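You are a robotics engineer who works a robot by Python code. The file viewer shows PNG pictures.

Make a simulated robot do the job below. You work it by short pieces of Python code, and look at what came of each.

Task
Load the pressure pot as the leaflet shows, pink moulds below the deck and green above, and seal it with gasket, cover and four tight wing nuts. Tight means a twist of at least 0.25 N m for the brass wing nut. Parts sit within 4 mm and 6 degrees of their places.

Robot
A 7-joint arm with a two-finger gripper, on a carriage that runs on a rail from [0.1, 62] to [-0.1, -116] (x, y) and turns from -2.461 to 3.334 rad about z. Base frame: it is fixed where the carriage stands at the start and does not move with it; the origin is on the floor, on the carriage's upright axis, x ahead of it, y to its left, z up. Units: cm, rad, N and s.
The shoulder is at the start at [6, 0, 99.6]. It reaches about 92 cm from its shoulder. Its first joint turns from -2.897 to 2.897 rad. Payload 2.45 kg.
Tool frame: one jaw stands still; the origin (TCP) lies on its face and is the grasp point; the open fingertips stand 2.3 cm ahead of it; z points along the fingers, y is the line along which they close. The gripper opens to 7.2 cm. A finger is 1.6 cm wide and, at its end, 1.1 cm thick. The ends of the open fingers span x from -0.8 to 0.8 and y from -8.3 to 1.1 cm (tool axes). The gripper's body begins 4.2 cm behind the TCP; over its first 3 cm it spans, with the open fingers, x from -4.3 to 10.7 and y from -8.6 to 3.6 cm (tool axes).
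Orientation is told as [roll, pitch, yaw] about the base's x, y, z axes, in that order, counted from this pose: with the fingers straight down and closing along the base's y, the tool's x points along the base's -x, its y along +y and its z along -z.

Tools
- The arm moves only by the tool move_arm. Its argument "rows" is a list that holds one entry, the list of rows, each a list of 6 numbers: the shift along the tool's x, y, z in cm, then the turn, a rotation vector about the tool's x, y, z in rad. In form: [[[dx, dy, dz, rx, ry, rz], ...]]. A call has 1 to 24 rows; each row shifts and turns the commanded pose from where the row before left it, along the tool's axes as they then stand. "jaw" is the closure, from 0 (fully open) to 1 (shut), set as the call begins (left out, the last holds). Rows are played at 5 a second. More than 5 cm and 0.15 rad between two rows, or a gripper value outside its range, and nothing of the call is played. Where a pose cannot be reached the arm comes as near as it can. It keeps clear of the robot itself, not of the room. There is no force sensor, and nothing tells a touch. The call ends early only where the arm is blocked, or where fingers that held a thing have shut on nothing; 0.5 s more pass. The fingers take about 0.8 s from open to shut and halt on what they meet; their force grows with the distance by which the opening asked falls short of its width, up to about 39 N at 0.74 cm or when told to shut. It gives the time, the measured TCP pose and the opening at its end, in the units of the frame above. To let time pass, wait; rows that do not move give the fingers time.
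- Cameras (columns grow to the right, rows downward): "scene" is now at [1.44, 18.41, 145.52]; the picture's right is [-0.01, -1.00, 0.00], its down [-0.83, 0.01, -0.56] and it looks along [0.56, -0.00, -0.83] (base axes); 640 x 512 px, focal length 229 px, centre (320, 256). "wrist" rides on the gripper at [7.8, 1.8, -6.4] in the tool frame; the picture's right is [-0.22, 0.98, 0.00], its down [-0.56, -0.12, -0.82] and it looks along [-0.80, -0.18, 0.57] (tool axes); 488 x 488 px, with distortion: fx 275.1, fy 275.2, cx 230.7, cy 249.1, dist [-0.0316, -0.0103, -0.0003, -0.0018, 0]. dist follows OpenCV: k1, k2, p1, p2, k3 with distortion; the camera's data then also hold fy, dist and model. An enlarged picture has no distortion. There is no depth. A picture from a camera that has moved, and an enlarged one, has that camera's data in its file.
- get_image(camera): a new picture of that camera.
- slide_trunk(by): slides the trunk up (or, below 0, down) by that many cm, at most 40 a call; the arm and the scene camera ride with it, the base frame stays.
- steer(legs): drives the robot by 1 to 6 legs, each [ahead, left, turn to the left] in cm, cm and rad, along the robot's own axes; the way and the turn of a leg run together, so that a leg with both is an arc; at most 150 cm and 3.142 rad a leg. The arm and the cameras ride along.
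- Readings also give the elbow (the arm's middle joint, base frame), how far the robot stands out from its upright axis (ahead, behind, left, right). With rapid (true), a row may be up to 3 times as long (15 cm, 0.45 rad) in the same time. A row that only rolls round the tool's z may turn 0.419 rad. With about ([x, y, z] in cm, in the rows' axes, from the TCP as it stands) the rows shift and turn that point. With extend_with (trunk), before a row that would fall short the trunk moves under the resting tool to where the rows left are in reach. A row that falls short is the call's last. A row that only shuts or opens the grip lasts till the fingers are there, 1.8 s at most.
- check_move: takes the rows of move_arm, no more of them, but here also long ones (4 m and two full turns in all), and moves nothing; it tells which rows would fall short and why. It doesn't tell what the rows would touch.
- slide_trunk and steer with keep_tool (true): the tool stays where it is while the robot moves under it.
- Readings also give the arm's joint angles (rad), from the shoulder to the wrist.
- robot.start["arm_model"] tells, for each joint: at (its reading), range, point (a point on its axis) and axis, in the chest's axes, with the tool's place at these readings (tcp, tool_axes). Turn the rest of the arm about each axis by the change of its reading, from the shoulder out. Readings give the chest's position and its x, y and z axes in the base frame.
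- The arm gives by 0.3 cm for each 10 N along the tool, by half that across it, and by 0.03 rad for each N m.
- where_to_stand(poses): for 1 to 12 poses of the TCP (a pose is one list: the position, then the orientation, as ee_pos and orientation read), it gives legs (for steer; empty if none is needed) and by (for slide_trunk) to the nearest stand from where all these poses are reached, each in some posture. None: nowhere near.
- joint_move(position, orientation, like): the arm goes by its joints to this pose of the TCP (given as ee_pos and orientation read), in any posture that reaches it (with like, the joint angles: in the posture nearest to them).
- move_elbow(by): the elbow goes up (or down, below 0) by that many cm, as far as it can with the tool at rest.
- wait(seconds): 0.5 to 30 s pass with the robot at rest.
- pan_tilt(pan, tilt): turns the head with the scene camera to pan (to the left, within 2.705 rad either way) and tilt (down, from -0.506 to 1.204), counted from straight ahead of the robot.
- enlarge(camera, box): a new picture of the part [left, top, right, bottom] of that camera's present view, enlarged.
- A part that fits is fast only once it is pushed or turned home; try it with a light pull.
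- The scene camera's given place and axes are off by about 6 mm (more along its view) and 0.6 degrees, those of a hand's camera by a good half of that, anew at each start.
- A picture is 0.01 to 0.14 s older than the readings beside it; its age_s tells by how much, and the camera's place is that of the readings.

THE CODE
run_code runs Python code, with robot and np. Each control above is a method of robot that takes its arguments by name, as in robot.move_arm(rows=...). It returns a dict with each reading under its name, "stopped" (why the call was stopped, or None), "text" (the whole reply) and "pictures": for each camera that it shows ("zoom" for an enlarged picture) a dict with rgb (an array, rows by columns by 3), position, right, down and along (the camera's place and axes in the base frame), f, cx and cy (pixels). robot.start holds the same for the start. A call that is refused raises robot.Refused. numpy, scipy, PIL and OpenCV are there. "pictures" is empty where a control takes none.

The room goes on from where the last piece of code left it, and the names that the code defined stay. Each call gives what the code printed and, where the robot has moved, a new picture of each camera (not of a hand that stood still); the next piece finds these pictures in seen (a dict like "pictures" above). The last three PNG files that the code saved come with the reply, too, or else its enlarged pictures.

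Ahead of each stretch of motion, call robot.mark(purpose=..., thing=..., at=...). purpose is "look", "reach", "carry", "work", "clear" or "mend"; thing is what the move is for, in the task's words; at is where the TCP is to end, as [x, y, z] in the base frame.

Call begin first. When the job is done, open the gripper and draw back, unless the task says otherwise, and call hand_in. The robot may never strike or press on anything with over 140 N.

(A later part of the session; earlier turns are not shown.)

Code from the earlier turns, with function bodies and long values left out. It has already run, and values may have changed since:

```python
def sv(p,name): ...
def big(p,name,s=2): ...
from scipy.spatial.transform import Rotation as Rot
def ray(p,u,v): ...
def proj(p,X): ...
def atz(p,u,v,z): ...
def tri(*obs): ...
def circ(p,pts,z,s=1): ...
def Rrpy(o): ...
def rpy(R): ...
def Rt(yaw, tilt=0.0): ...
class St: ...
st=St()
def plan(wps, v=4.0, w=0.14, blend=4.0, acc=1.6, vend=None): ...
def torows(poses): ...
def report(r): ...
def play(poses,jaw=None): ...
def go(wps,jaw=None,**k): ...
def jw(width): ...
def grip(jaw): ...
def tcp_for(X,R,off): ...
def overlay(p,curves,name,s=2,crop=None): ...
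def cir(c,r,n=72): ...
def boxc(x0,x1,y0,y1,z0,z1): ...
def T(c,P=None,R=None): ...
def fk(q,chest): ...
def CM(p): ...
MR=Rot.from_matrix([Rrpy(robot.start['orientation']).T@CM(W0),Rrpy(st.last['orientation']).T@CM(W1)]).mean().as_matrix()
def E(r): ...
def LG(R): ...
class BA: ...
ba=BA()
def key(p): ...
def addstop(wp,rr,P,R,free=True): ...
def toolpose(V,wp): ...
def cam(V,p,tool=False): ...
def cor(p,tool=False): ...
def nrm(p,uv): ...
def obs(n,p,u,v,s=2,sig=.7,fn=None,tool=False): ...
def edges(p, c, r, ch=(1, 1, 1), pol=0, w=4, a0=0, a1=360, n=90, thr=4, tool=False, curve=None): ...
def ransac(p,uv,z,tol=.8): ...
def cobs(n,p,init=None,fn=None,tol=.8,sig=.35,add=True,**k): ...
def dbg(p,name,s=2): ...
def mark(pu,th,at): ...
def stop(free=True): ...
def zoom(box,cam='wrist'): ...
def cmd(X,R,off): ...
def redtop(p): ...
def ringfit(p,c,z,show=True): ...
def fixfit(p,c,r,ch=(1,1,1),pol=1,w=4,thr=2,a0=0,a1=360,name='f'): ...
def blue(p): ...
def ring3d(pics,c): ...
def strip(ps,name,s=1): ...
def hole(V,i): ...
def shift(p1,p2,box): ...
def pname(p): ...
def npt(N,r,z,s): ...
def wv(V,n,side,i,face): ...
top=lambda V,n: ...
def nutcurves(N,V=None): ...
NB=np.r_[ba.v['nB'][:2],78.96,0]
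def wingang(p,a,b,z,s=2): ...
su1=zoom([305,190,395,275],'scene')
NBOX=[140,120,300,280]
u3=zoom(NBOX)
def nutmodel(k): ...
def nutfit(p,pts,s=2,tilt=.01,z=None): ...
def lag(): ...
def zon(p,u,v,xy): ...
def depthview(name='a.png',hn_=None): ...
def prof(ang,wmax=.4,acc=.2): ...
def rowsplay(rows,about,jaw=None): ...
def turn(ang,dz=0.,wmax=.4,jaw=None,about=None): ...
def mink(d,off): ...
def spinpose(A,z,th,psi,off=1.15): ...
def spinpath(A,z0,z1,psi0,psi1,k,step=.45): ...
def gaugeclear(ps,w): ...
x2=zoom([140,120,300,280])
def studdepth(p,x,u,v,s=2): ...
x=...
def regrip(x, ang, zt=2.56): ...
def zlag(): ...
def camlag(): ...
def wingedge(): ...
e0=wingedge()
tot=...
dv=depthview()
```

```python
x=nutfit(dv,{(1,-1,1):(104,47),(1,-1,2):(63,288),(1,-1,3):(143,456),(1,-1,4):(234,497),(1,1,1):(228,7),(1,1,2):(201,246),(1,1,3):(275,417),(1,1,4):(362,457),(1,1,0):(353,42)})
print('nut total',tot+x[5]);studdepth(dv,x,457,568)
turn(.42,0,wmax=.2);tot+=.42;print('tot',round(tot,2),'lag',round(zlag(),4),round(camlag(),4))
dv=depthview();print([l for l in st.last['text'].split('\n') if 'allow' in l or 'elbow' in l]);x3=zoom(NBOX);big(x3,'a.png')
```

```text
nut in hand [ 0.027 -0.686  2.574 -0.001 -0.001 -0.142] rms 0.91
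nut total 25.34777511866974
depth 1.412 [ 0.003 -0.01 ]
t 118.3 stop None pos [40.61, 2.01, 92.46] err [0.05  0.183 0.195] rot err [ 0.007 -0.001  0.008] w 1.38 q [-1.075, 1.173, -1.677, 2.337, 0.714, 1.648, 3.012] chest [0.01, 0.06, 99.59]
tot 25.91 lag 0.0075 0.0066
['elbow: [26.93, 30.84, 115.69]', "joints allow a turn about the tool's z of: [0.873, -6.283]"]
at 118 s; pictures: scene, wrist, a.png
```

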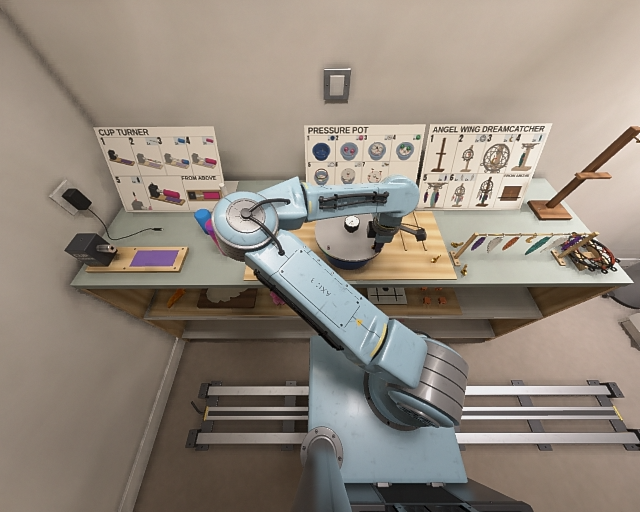

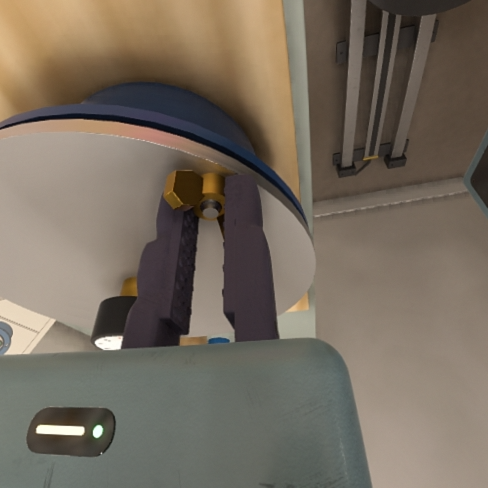

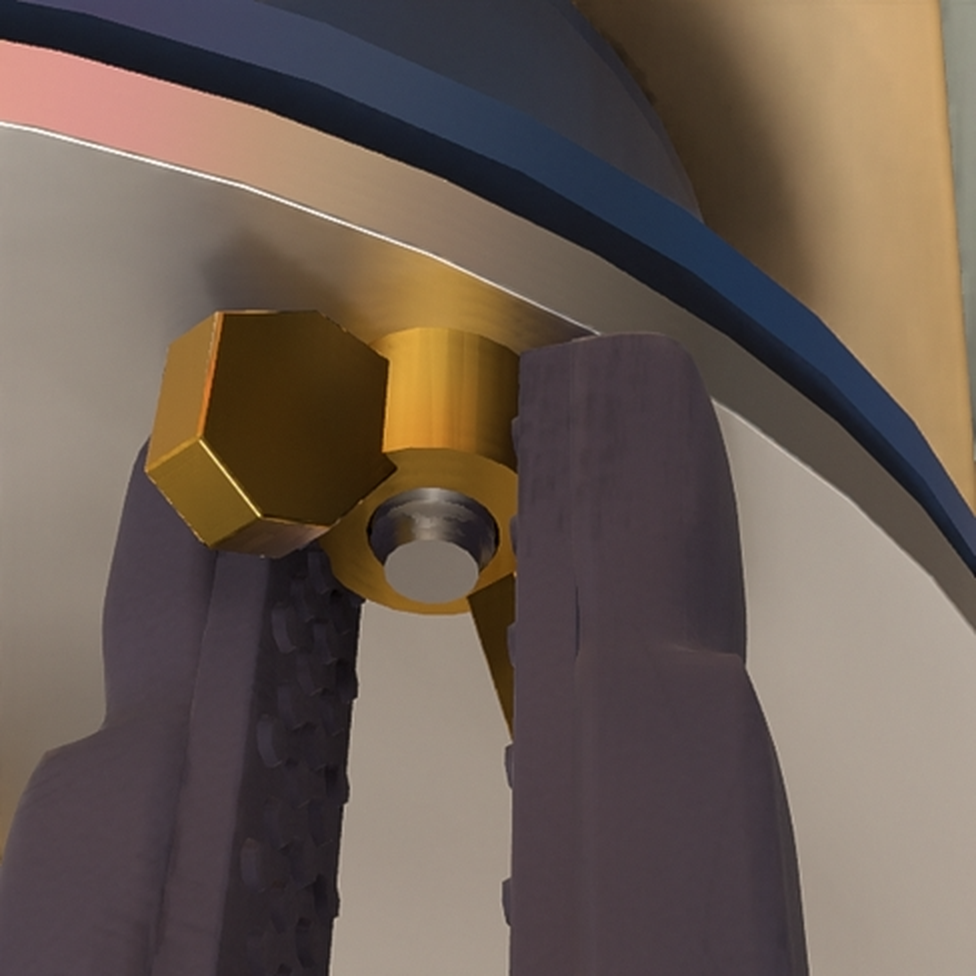

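```python
x=nutfit(x3,{(1,1,0):(318,310),(1,1,1):(218,311),(1,1,2):(201,438),(1,1,3):(261,517),(1,1,4):(333,527),(1,-1,1):(168,350),(1,-1,2):(145,473),(1,-1,3):(210,549),(1,-1,4):(280,558),'c':(434,533)})
print('nut total',tot+x[5]-zlag())
turn(.14,0,wmax=.07);tot+=.14;print('tot',round(tot,2),'lag',round(zlag(),4),round(camlag(),4))
print([l for l in st.last['text'].split('\n') if 'allow' in l or 'elbow' in l]);x4=zoom(NBOX);big(x4,'a.png')
```

```text
nut in hand [ 0.044 -0.646  2.636  0.002  0.011 -0.433] rms 0.64
nut total 25.469508711637626
t 119.7 stop None pos [40.62, 1.89, 92.43] err [ 0.048 -0.034  0.165] rot err [0.    0.    0.005] w 1.38 q [-1.058, 1.311, -1.765, 2.339, 0.665, 1.852, 3.012] chest [-0.06, -0.05, 99.61]
tot 26.05 lag 0.0045 0.0036
['elbow: [28.41, 32.3, 110.87]', "joints allow a turn about the tool's z of: [0.698, -6.283]"]
at 120 s; pictures: scene, wrist, a.png
```

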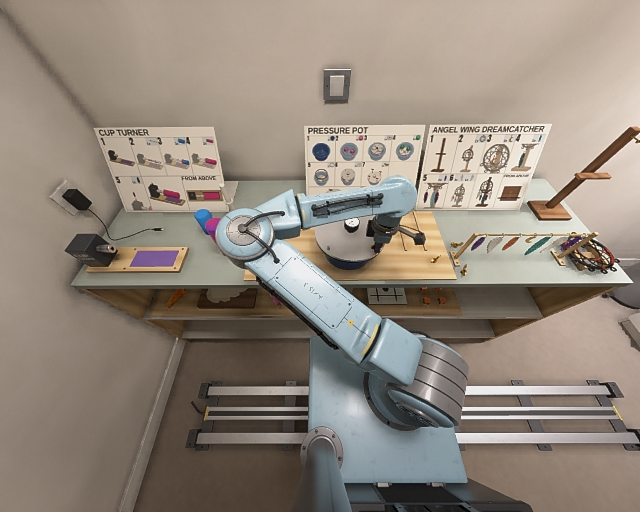

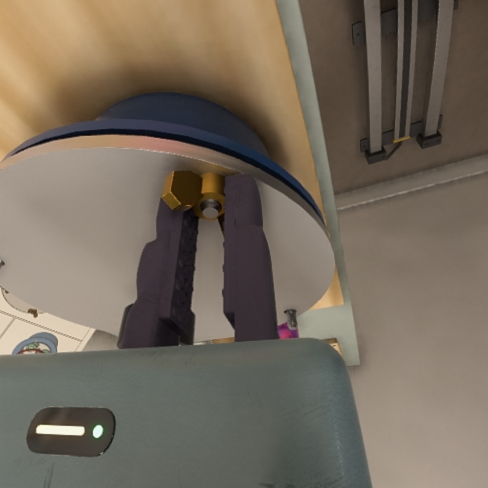

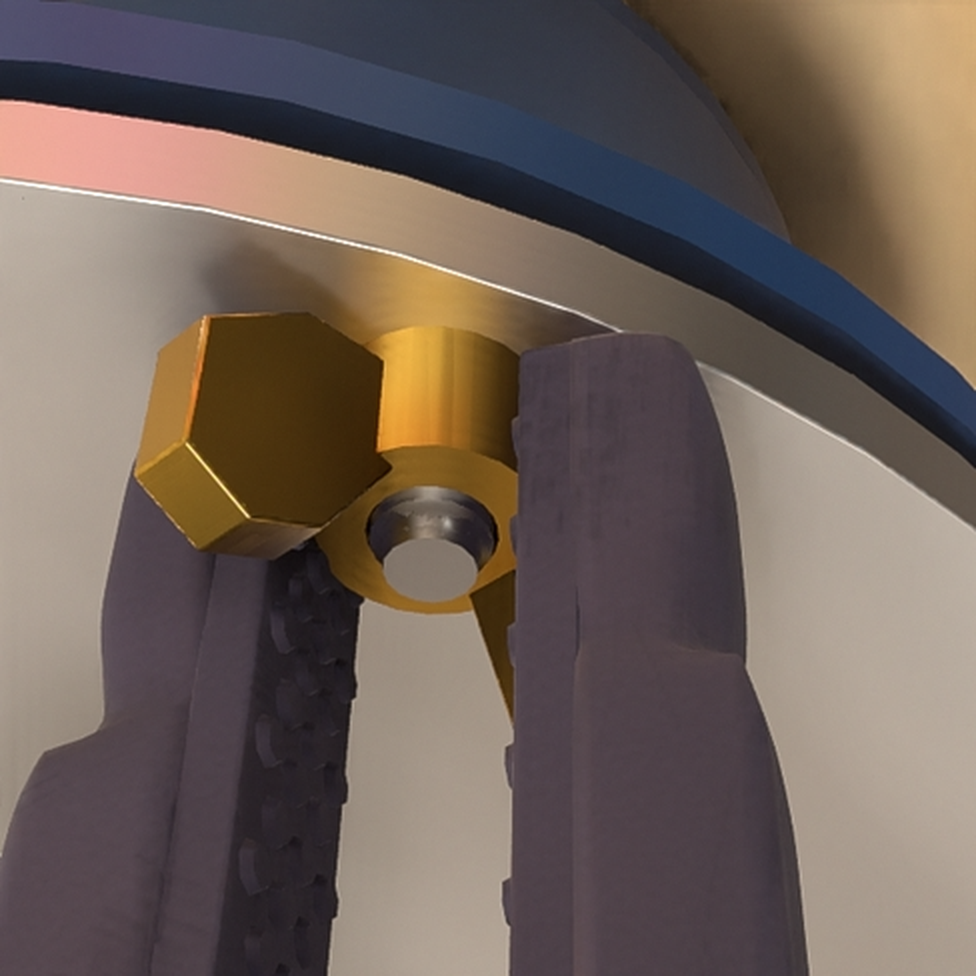

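```python
x=nutfit(x4,{(1,1,0):(308,312),(1,1,1):(206,315),(1,1,2):(187,441),(1,1,3):(248,518),(1,1,4):(324,527),(1,-1,1):(159,354),(1,-1,2):(135,476),(1,-1,3):(200,552),(1,-1,4):(273,560),'c':(432,532)})
print('nut total',tot+x[5]-zlag())
def fingershift(p,ref): return shift(ref,p,(20,280,150,440))
print(fingershift(x4,x3),fingershift(x3,u3))
turn(.16,0,wmax=.08);tot+=.16;print('tot',round(tot,2),'lag',round(zlag(),4),round(camlag(),4))
print([l for l in st.last['text'].split('\n') if 'allow' in l or 'elbow' in l]);x5=zoom(NBOX);big(x5,'a.png');print(fingershift(x5,x3))
```

```text
nut in hand [ 0.04  -0.663  2.651 -0.001  0.008 -0.467] rms 0.58
nut total 25.578367852061643
[-0.749  0.086] [ 6.517 -0.912]
t 120.6 stop None pos [40.65, 2.12, 92.46] err [0.049 0.088 0.195] rot err [-0.001 -0.003  0.013] w 1.38 q [-1.028, 1.445, -1.857, 2.339, 0.578, 2.079, 2.998] chest [-0.08, -0.05, 99.57]
tot 26.21 lag 0.0125 0.0138
['elbow: [29.93, 32.69, 105.67]', "joints allow a turn about the tool's z of: [0.698, -6.283]"]
[-1.549  0.638]
at 121 s; pictures: scene, wrist, a.png
```

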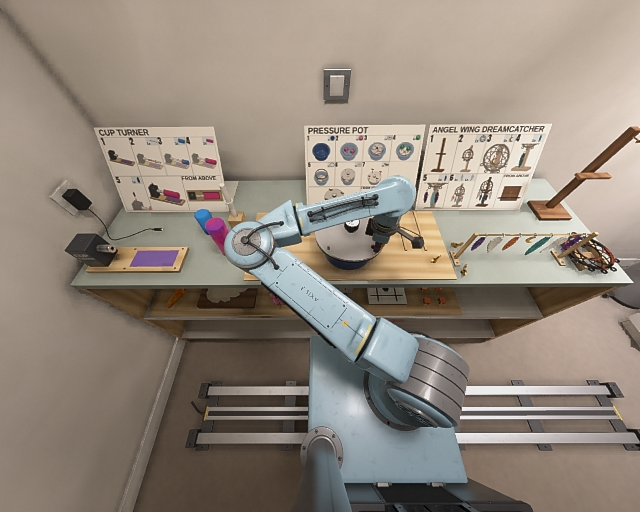

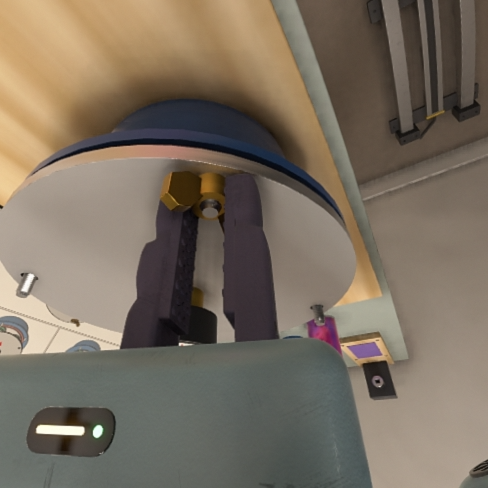

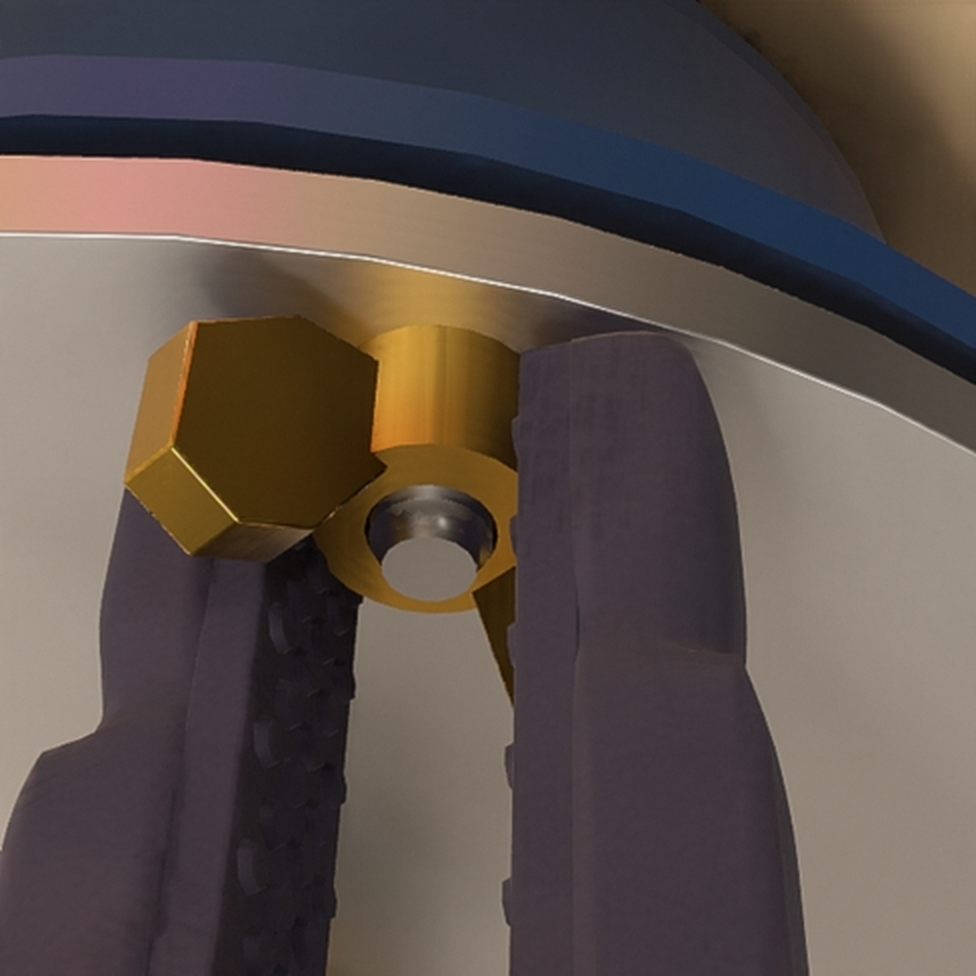

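```python
x=nutfit(x5,{(1,1,0):(298,316),(1,1,1):(194,321),(1,1,2):(173,445),(1,1,3):(238,521),(1,1,4):(316,528),(1,-1,1):(149,360),(1,-1,2):(124,483),(1,-1,3):(191,556),(1,-1,4):(265,561),'c':(431,531)})
print('nut total',tot+x[5]-zlag(),'abs wing angle',rpy(st.R)[2]-x[5]+zlag())
far0=zoom([290,230,488,428]);q0=st.last['joint angles']
mark('clear','wing nut',st.P+[0,0,5]);grip(jw(3.75));print('lag',round(zlag(),4),round(camlag(),4),np.array(st.last['joint angles'])-q0)
far1=zoom([290,230,488,428]);s_=shift(far0,far1,(120,260,290,420));print(s_,s_/far0['f']);strip([far0,far1],'a.png')
```

```text
nut in hand [ 0.037 -0.678  2.664 -0.     0.005 -0.507] rms 0.47
nut total 25.69076329258003 abs wing angle 1.7407039582834691
t 121.3 stop None pos [40.57, 2.22, 92.39] err [-0.031  0.188  0.125] rot err [ 0.001 -0.004  0.005] w 3.77 q [-1.028, 1.447, -1.857, 2.34, 0.576, 2.082, 3.005] chest [-0.09, -0.04, 99.56]
lag 0.0045 0.0023 [ 0.     0.002  0.     0.001 -0.002  0.003  0.007]
[ 7.542 -1.121] [ 0.012 -0.002]
at 121 s; pictures: scene, wrist, a.png
```

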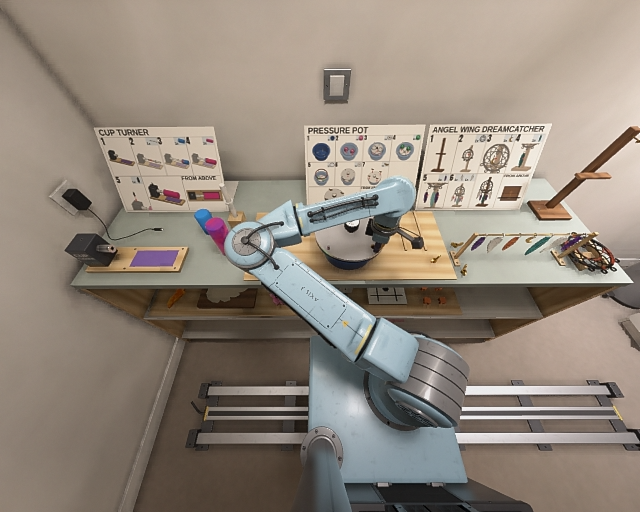

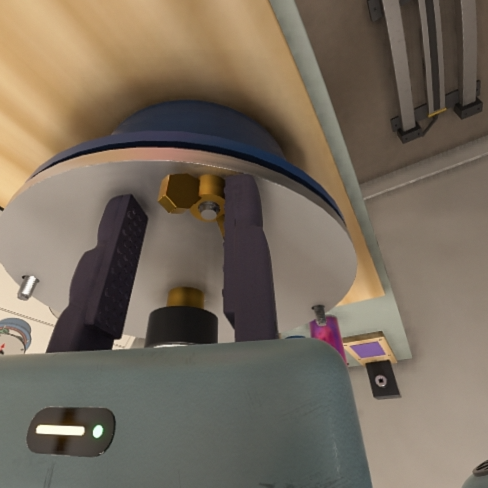

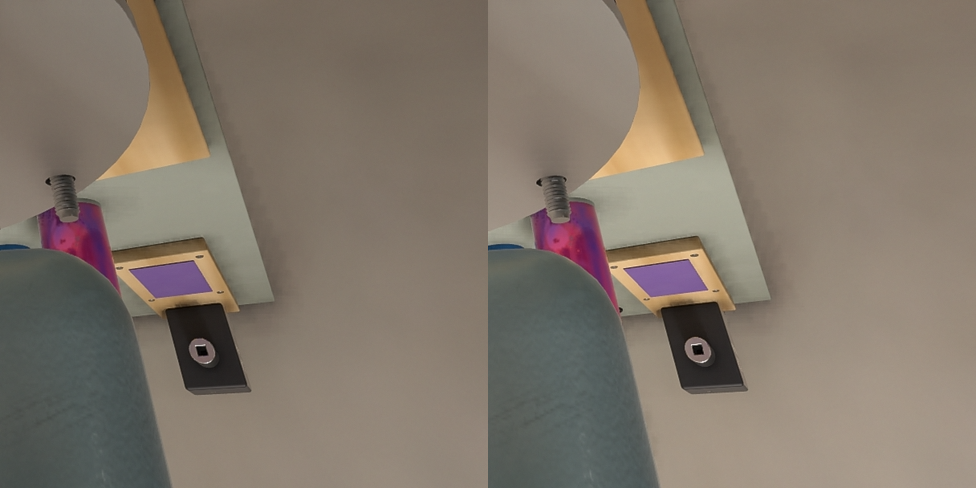

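```python
def yawpath(wps,**k):
    # wps: (pos,yaw[,v]) with unwrapped yaw; splits long turns
    out=[];p0,y0=st.P,st.psi
    for w_ in wps:
        n=int(abs(w_[1]-y0)//2.8)+1
        for i in range(1,n+1): out.append((p0+(np.array(w_[0])-p0)*i/n,Rt(y0+(w_[1]-y0)*i/n),*w_[2:]))
        p0,y0=np.array(w_[0]),w_[1]
    st.psi=y0;return plan(out,w=.147,**k)
st.psi=rpy(st.R)[2]-2*np.pi;print(st.psi)
NB[:2]=(NB[:2]+[43.614,-20.141])/2;RB=Rt(NB[3]);Pg=cmd(NB[:3]+[0,0,.2],RB,[0,-.83,2.3]);P0=st.P.copy();sh=st.R@[0,.35,0];y0=st.psi
mark('reach','wing nut',Pg)
ps=yawpath([(P0+sh+[0,0,.5],y0+.1,1),(P0+sh+[0,0,4.5],y0+.45),(np.r_[(Pg+RB@[0,.4,0])[:2],98.],NB[3]-.15),(Pg+RB@[0,.4,0]+[0,0,8],NB[3]),(Pg+RB@[0,.4,0]+[0,0,3],NB[3])],blend=2);print(len(ps))
play(ps)
W40=stop();y1=zoom([130,60,290,220]);overlay(cor(y1),nutcurves(NB),'a.png');su2=zoom([305,190,395,275],'scene');big(su2,'b.png')
```

```text
-5.061718056316092
32
t 125.0 stop None pos [42.39, -8.91, 97.53] err [-0.092  0.043  0.13 ] rot err [ 0.002  0.005 -0.002] w 3.77 q [-0.798, 0.812, -1.527, 2.19, 0.55, 1.34, 1.225] chest [0.06, 0.14, 99.62]
t 128.7 stop None pos [44.58, -19.46, 84.48] err [ 0.014 -0.032 -0.027] rot err [-0.003  0.001 -0.001] w 3.77 q [-0.037, 0.721, -0.667, 2.11, 0.646, 0.681, -0.408] chest [-0.12, -0.08, 99.65]
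at 129 s; pictures: scene, wrist, a.png, b.png
```

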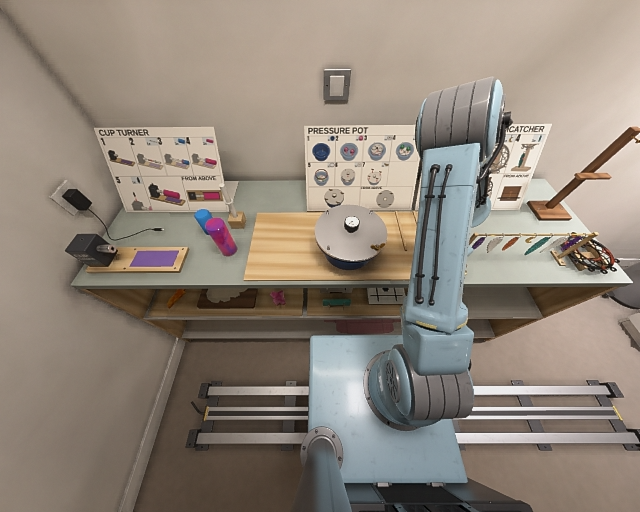

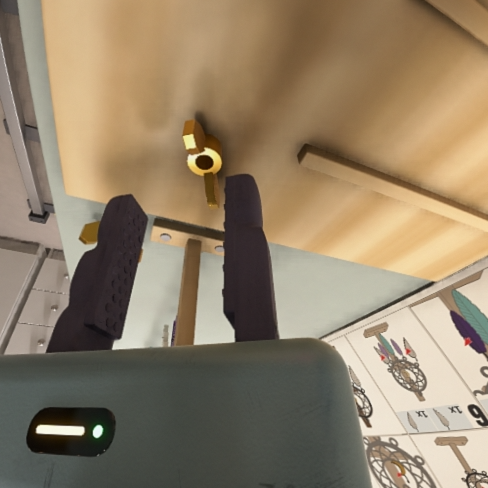

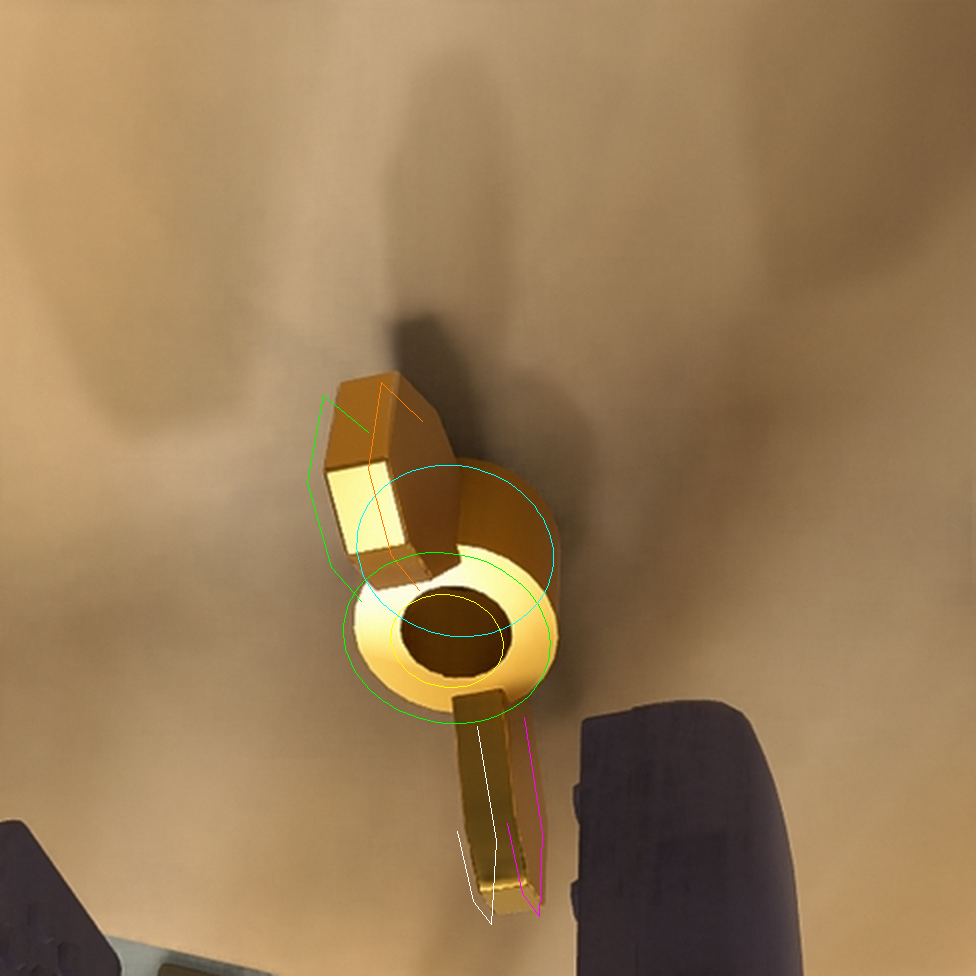

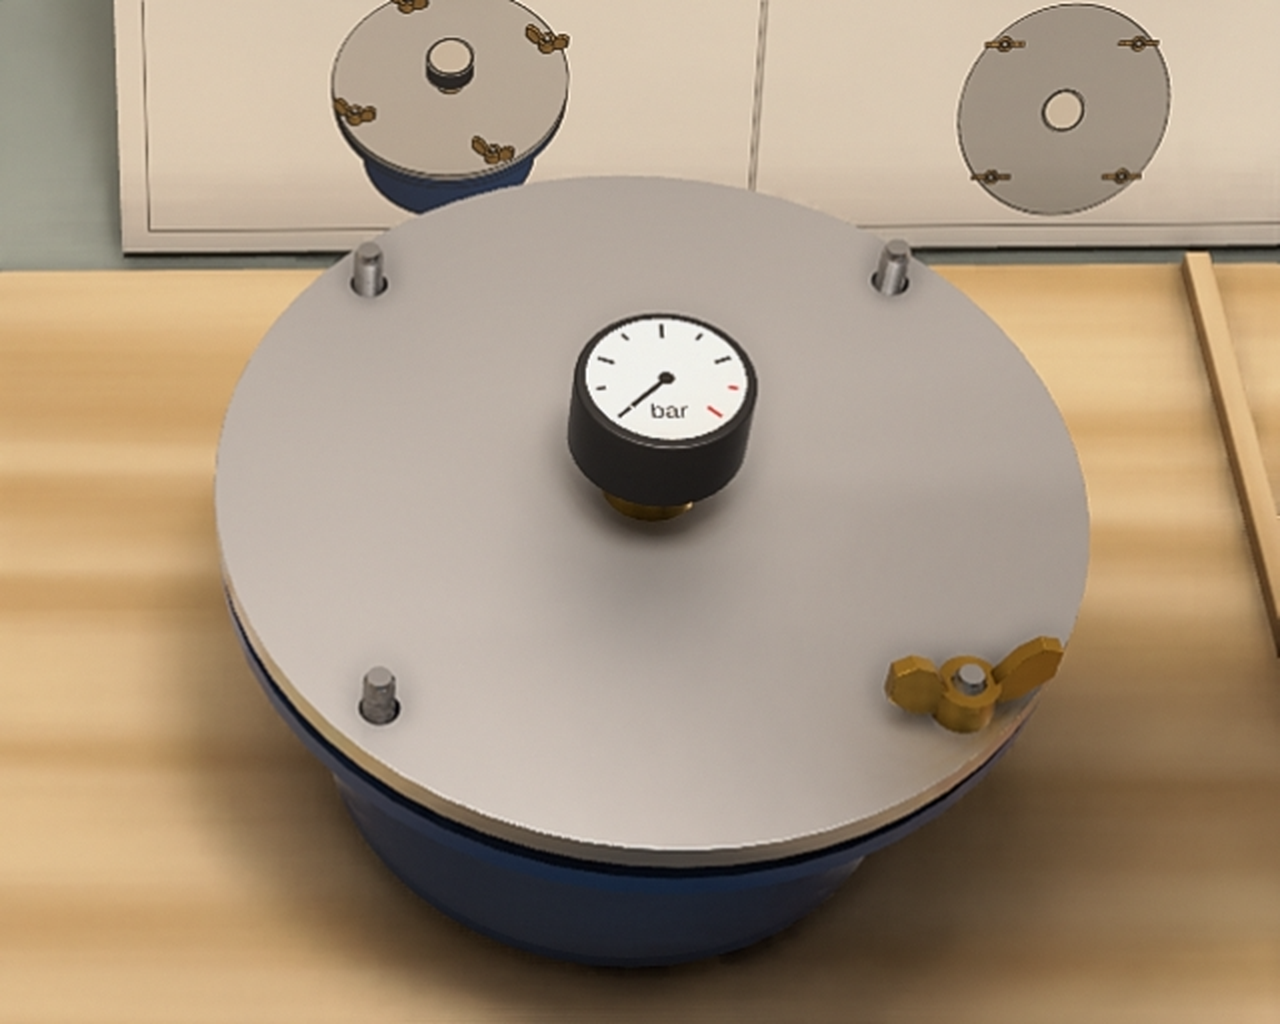

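```python
P_,R_=toolpose(ba.v,W40)
x=nutfit(y1,{(1,-1,1):(341,383),(1,-1,2):(324,470),(1,-1,3):(349,556),(1,-1,4):(376,591),(1,1,1):(399,371),(1,1,2):(387,459),(1,1,3):(408,545),(1,1,4):(431,580),'c':(456,632),(-1,-1,3):(479,888),(-1,1,3):(527,882)},z=P_[2]-78.97)
def pick(x,R=None):
    R=st.R.copy() if R is None else R
    Pg=st.P+st.R@x[:3]-R@[0,-.8,2.52];mark('reach','wing nut',Pg)
    go([(Pg+R@[0,.3,0]+[0,0,.4],R,1.),(Pg,R,.4)],jaw=jw(2.7),blend=.2);grip(1)
pick(x)
W41=stop();y2=zoom(NBOX);big(y2,'a.png');print(shift(u3,y2,(130,135,215,275)))
```

```text
nut in hand [ 0.011 -1.108  5.586 -0.004  0.014  0.02 ] rms 0.72
t 130.0 stop None pos [44.42, -19.56, 81.5] err [0.118 0.028 0.058] rot err [-0.003  0.001 -0.001] w 2.7 q [0.021, 0.771, -0.593, 2.119, 0.742, 0.6, -0.457] chest [-0.12, -0.09, 99.64]
t 130.8 stop None pos [44.42, -19.55, 81.5] err [0.118 0.038 0.058] rot err [-0.003  0.001 -0.001] w 1.43 q [0.021, 0.771, -0.592, 2.119, 0.742, 0.6, -0.457] chest [-0.11, -0.09, 99.64]
[4.49  5.046]
at 131 s; pictures: scene, wrist, a.png
```

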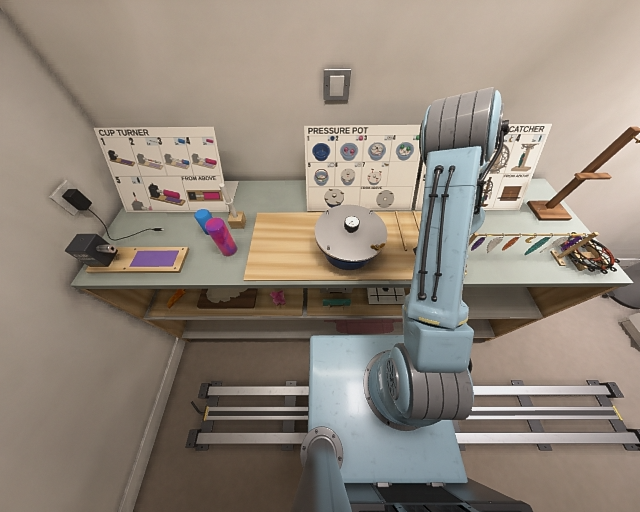

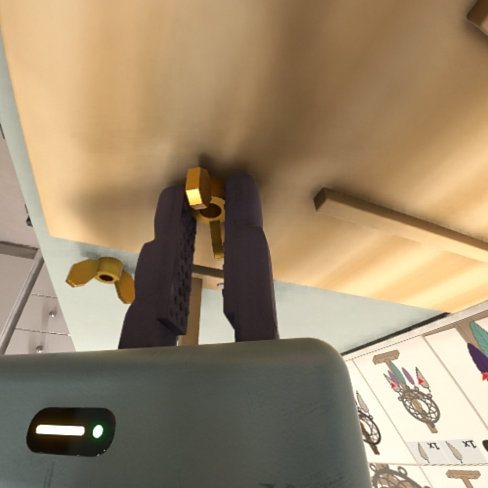

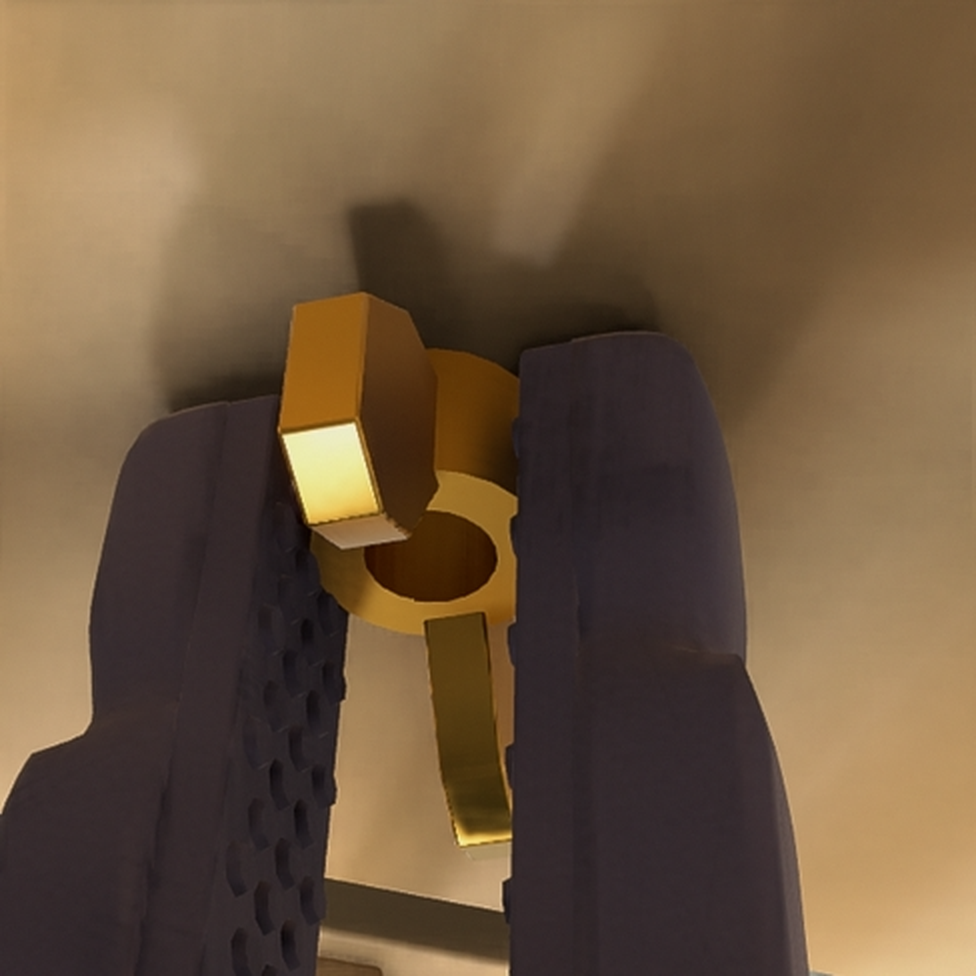

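```python
yD=zoom([55,230,155,330])
xn=nutfit(y2,{(1,-1,1):(295,305),(1,-1,2):(278,432),(1,-1,3):(307,526),(1,-1,4):(342,550),(1,1,1):(367,292),(1,1,2):(357,418),(1,1,3):(381,513),(1,1,4):(409,538),(1,1,0):(408,311),(-1,-1,3):(457,846),(-1,1,3):(511,839),'c':(430.5,556)},z=2.52)
hn=xn[:3];S_=ba.v['stFLt'];psi_s=1.0;Rs=Rt(psi_s)
Pp=cmd(S_,Rs,hn);mark('carry','wing nut',Pp)
ps=yawpath([(st.P+[0,0,2.5],st.psi),(np.r_[st.P[:2]+[1,5],99.3],st.psi+.35),(np.r_[Pp[:2],99.3],psi_s),(Pp+[0,0,1.3],psi_s,1.5)],blend=3);print(len(ps))
play(ps)
W42=stop();y3=zoom([140,90,300,250]);big(y3,'a.png');sy1=zoom([305,180,365,240],'scene');big(sy1,'b.png')
```

```text
nut in hand [-0.037 -0.702  2.518  0.005  0.006  0.02 ] rms 0.62
21
t 135.5 stop None pos [55.13, 16.43, 95.21] err [ 0.059 -0.057  0.175] rot err [ 0.003  0.001 -0.004] w 1.43 q [-0.534, 0.583, -0.304, 1.724, -0.052, 1.012, -1.131] chest [0.11, 0.12, 99.63]
at 135 s; pictures: scene, wrist, a.png, b.png
```

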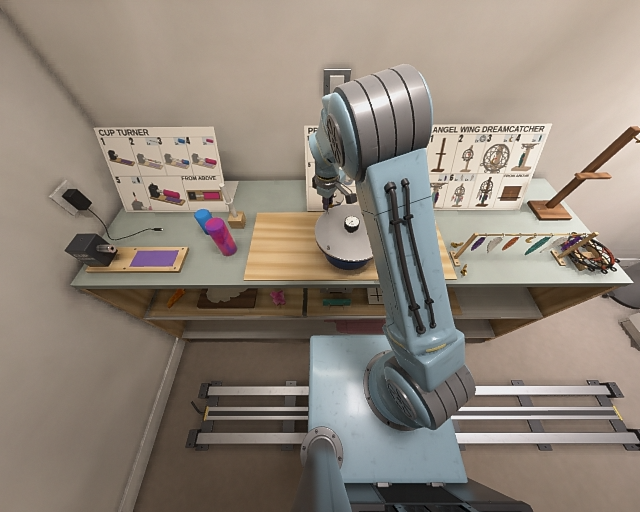

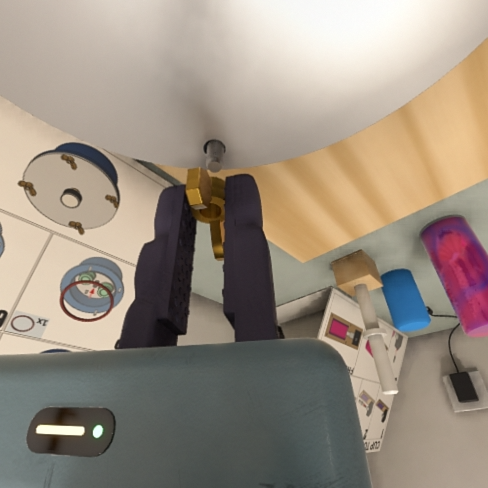

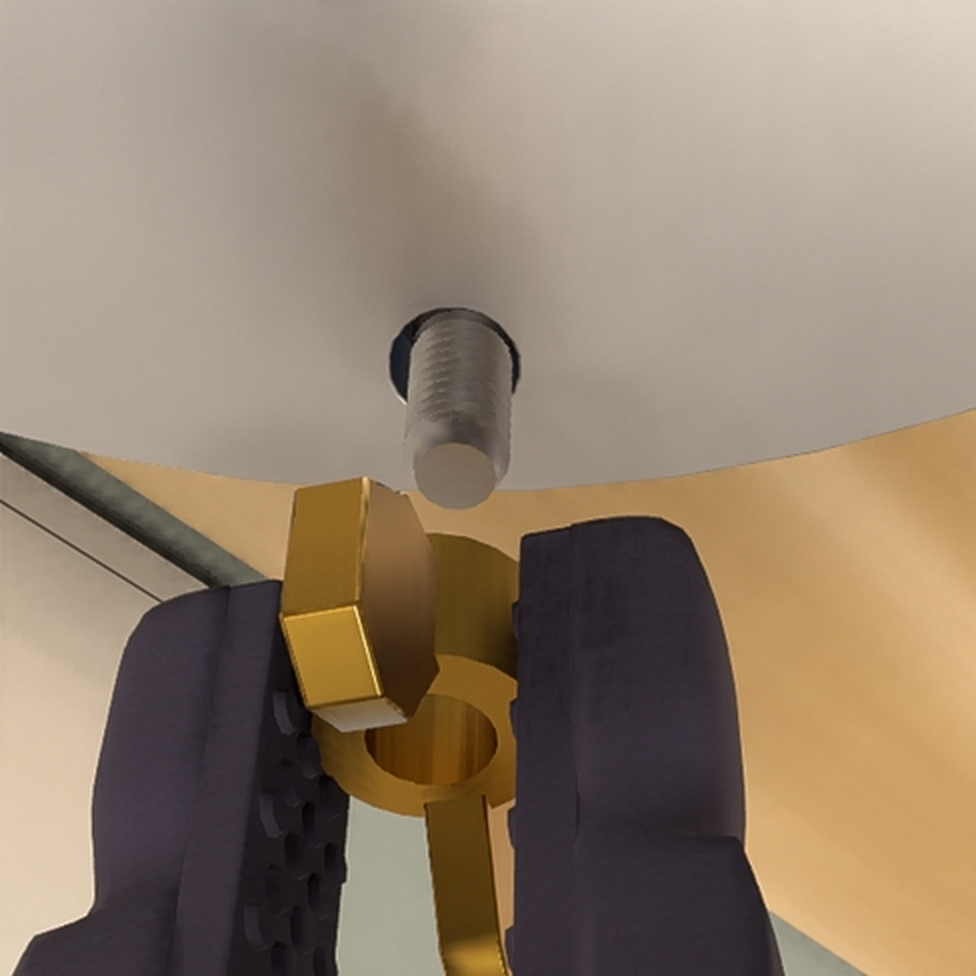

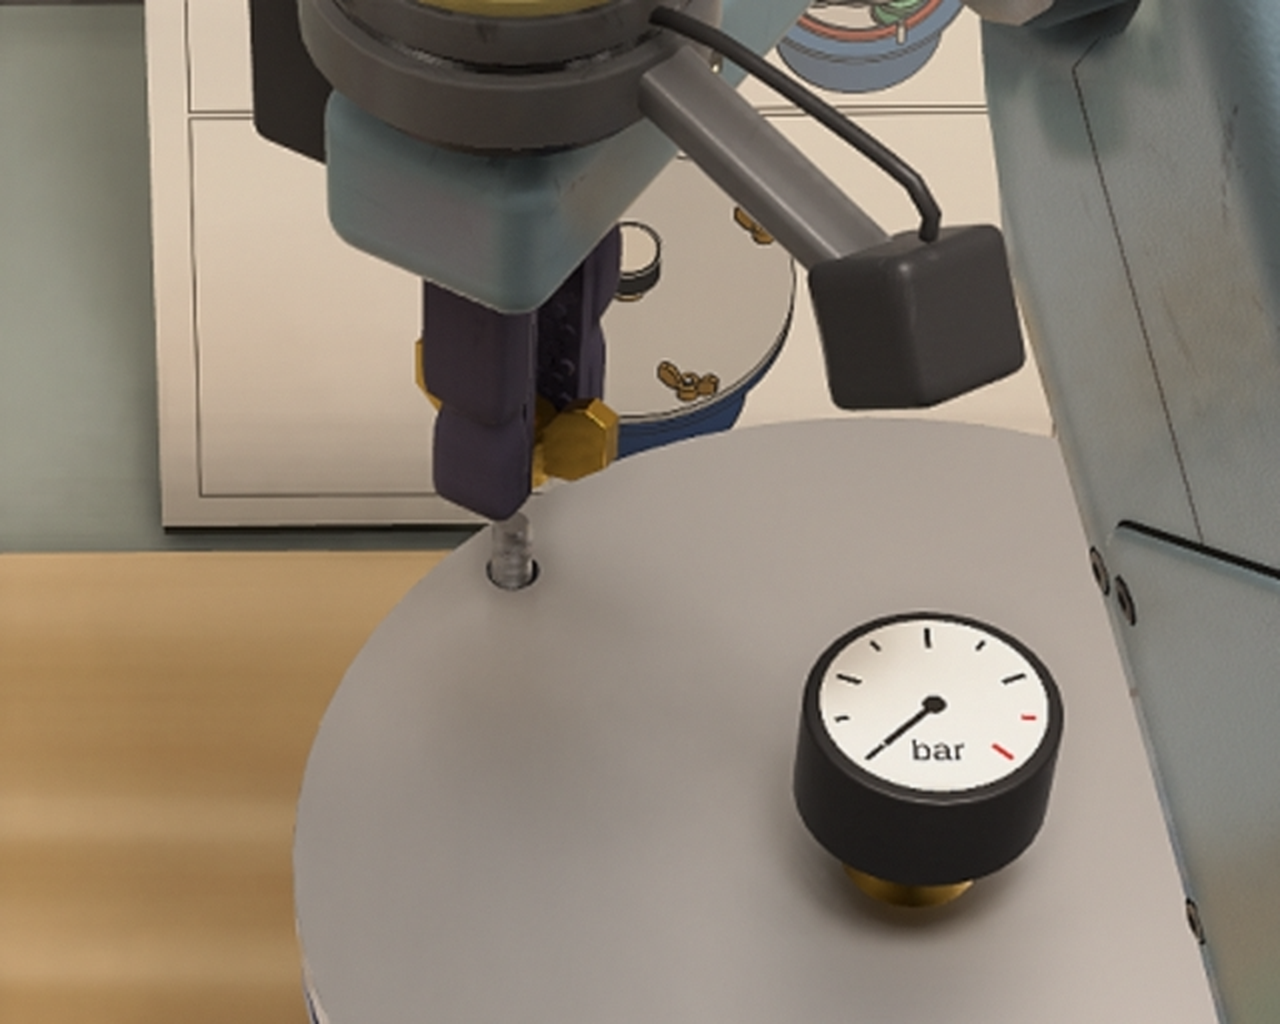

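```python
def sceneref(p,u,v):
    # shift of a scene picture against su1, from the dial's centre
    q=cor(p);d=atz(cor(su1),667/2,376/2,93.85)-[.016,.04,0]-atz(q,u/2,v/2,93.85);q['position']=q['position']+d;return q
obs('stFLt',y3,454,476);ba.solve(show=3)
P_,R_=toolpose(ba.v,W42);X=P_+R_@hn;print('nut bottom - stud top',X-ba.v['stFLt'],P_-st.P)
q=sceneref(sy1,933.5,704.5);S_=ba.v['stFLt']
overlay(q,nutcurves(np.r_[X,rpy(R_)[2]-xn[5]])+[cir(np.r_[S_[:2],89.78],.4)],'a.png',s=8,crop=(1600,1300,2700,2400))
o,d=ray(cor(y3),227,238);print('per cm lower',d/-d[2]*[1,1,1])
```

```text
large residuals {}
nut bottom - stud top [ 0.081 -0.019  1.488] [ 0.144 -0.084  0.141]
per cm lower [ 0.612  0.5   -1.   ]
at 135 s; pictures: a.png
```

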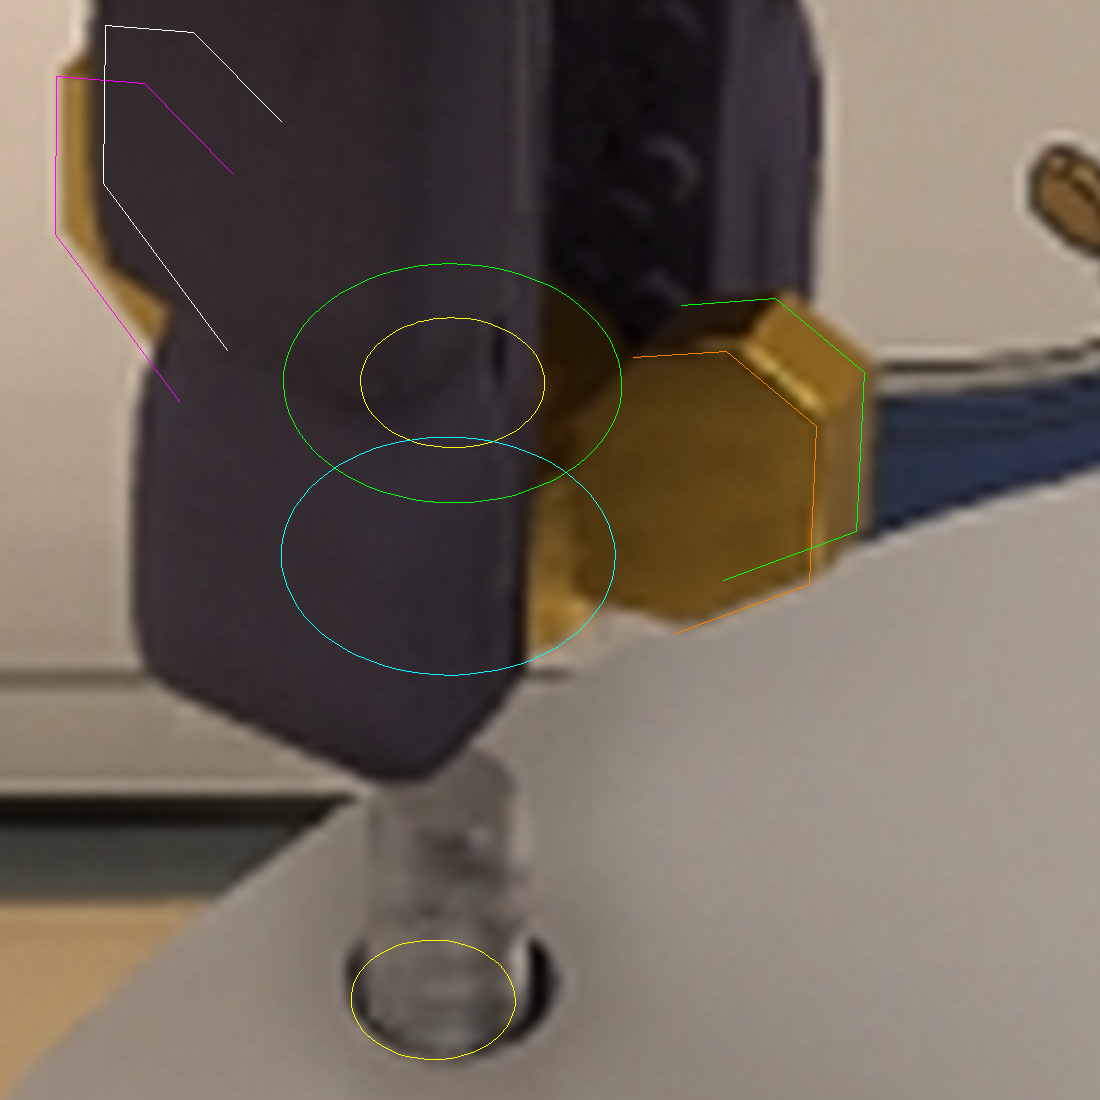

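```python
def slideon(off):
    P0=st.P.copy();R=st.R.copy();mark('carry','wing nut',P0-off-[0,0,1.05])
    go([(P0-np.r_[off[:2],.5],R,.5),(P0-off-[0,0,1.06],R,.4)],blend=.15)
slideon(np.array([.08,-.02,1.49]));dv=depthview()
```

```text
t 137.0 stop None pos [55.15, 16.4, 92.93] err [ 0.159 -0.107  0.445] rot err [ 0.003 -0.002 -0.004] w 1.43 q [-0.525, 0.614, -0.288, 1.752, -0.017, 0.939, -1.119] chest [0.1, 0.12, 99.64]
at 137 s; pictures: scene, wrist, a.png
```

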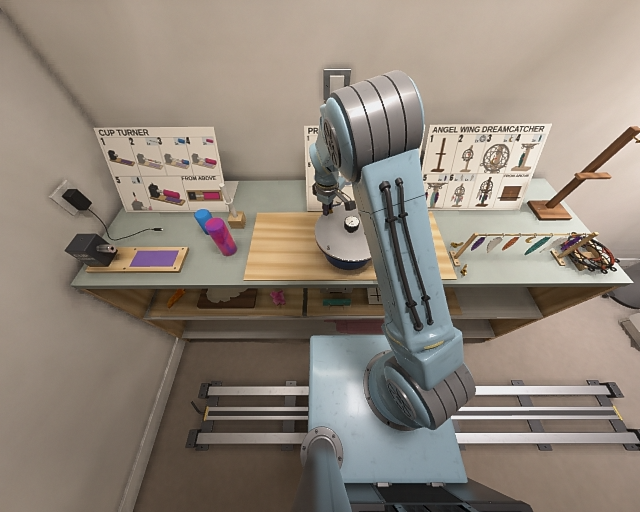

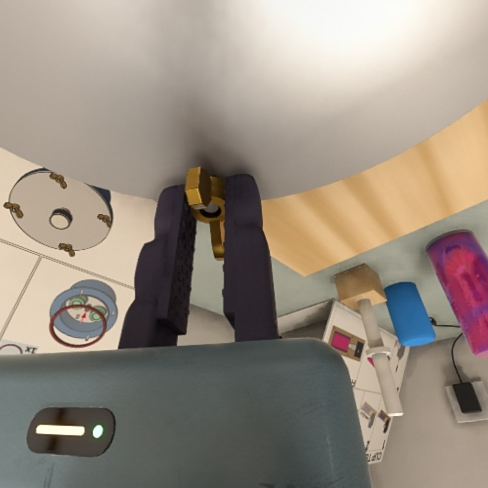

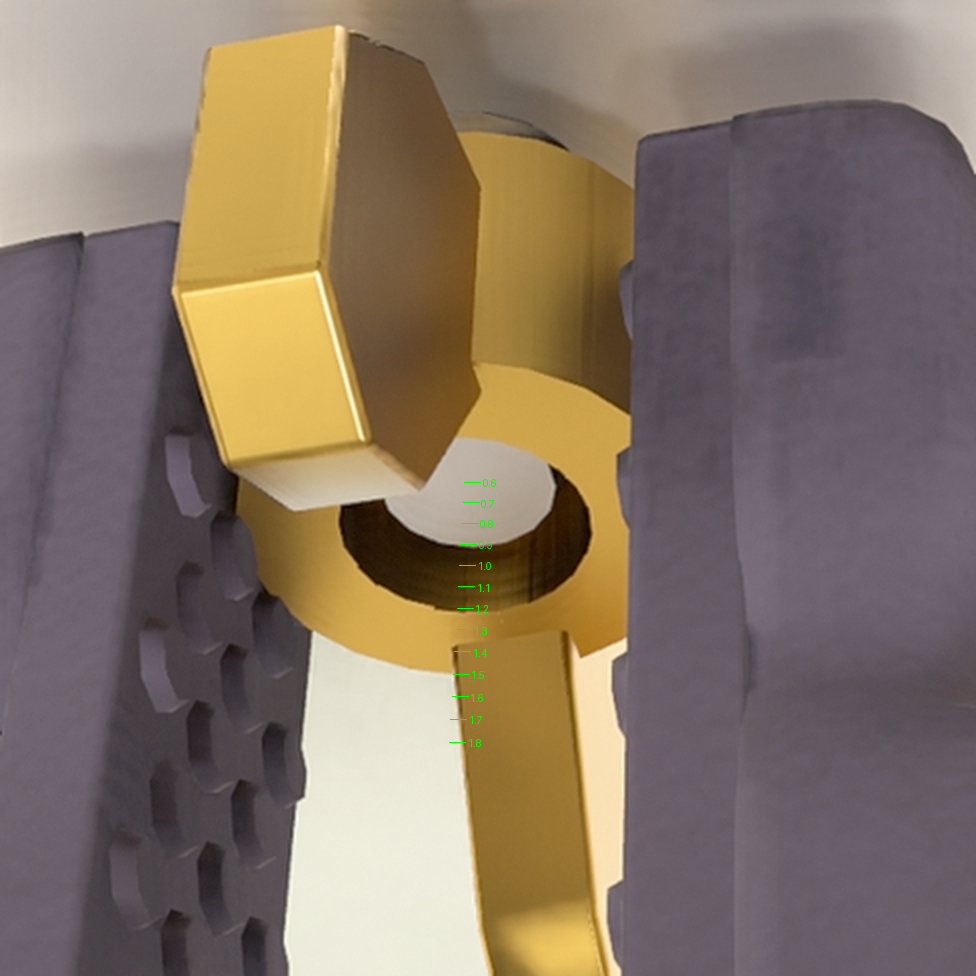

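```python
mark('work','wing nut',st.P+[0,0,-.3])
turn(1.6,-.03,wmax=.272);st.psi-=1.6;tot=1.6;dv=depthview();print(zlag(),camlag())
```

```text
t 138.9 stop None pos [56.1, 16.82, 92.73] err [0.132 0.06  0.215] rot err [-0.    -0.004  0.001] w 1.43 q [-0.805, 0.733, -0.73, 1.714, 0.298, 1.08, 0.143] chest [0.13, 0.12, 99.58]
0.0010129989058354327 0.001997059570617535
at 139 s; pictures: scene, wrist, a.png
```

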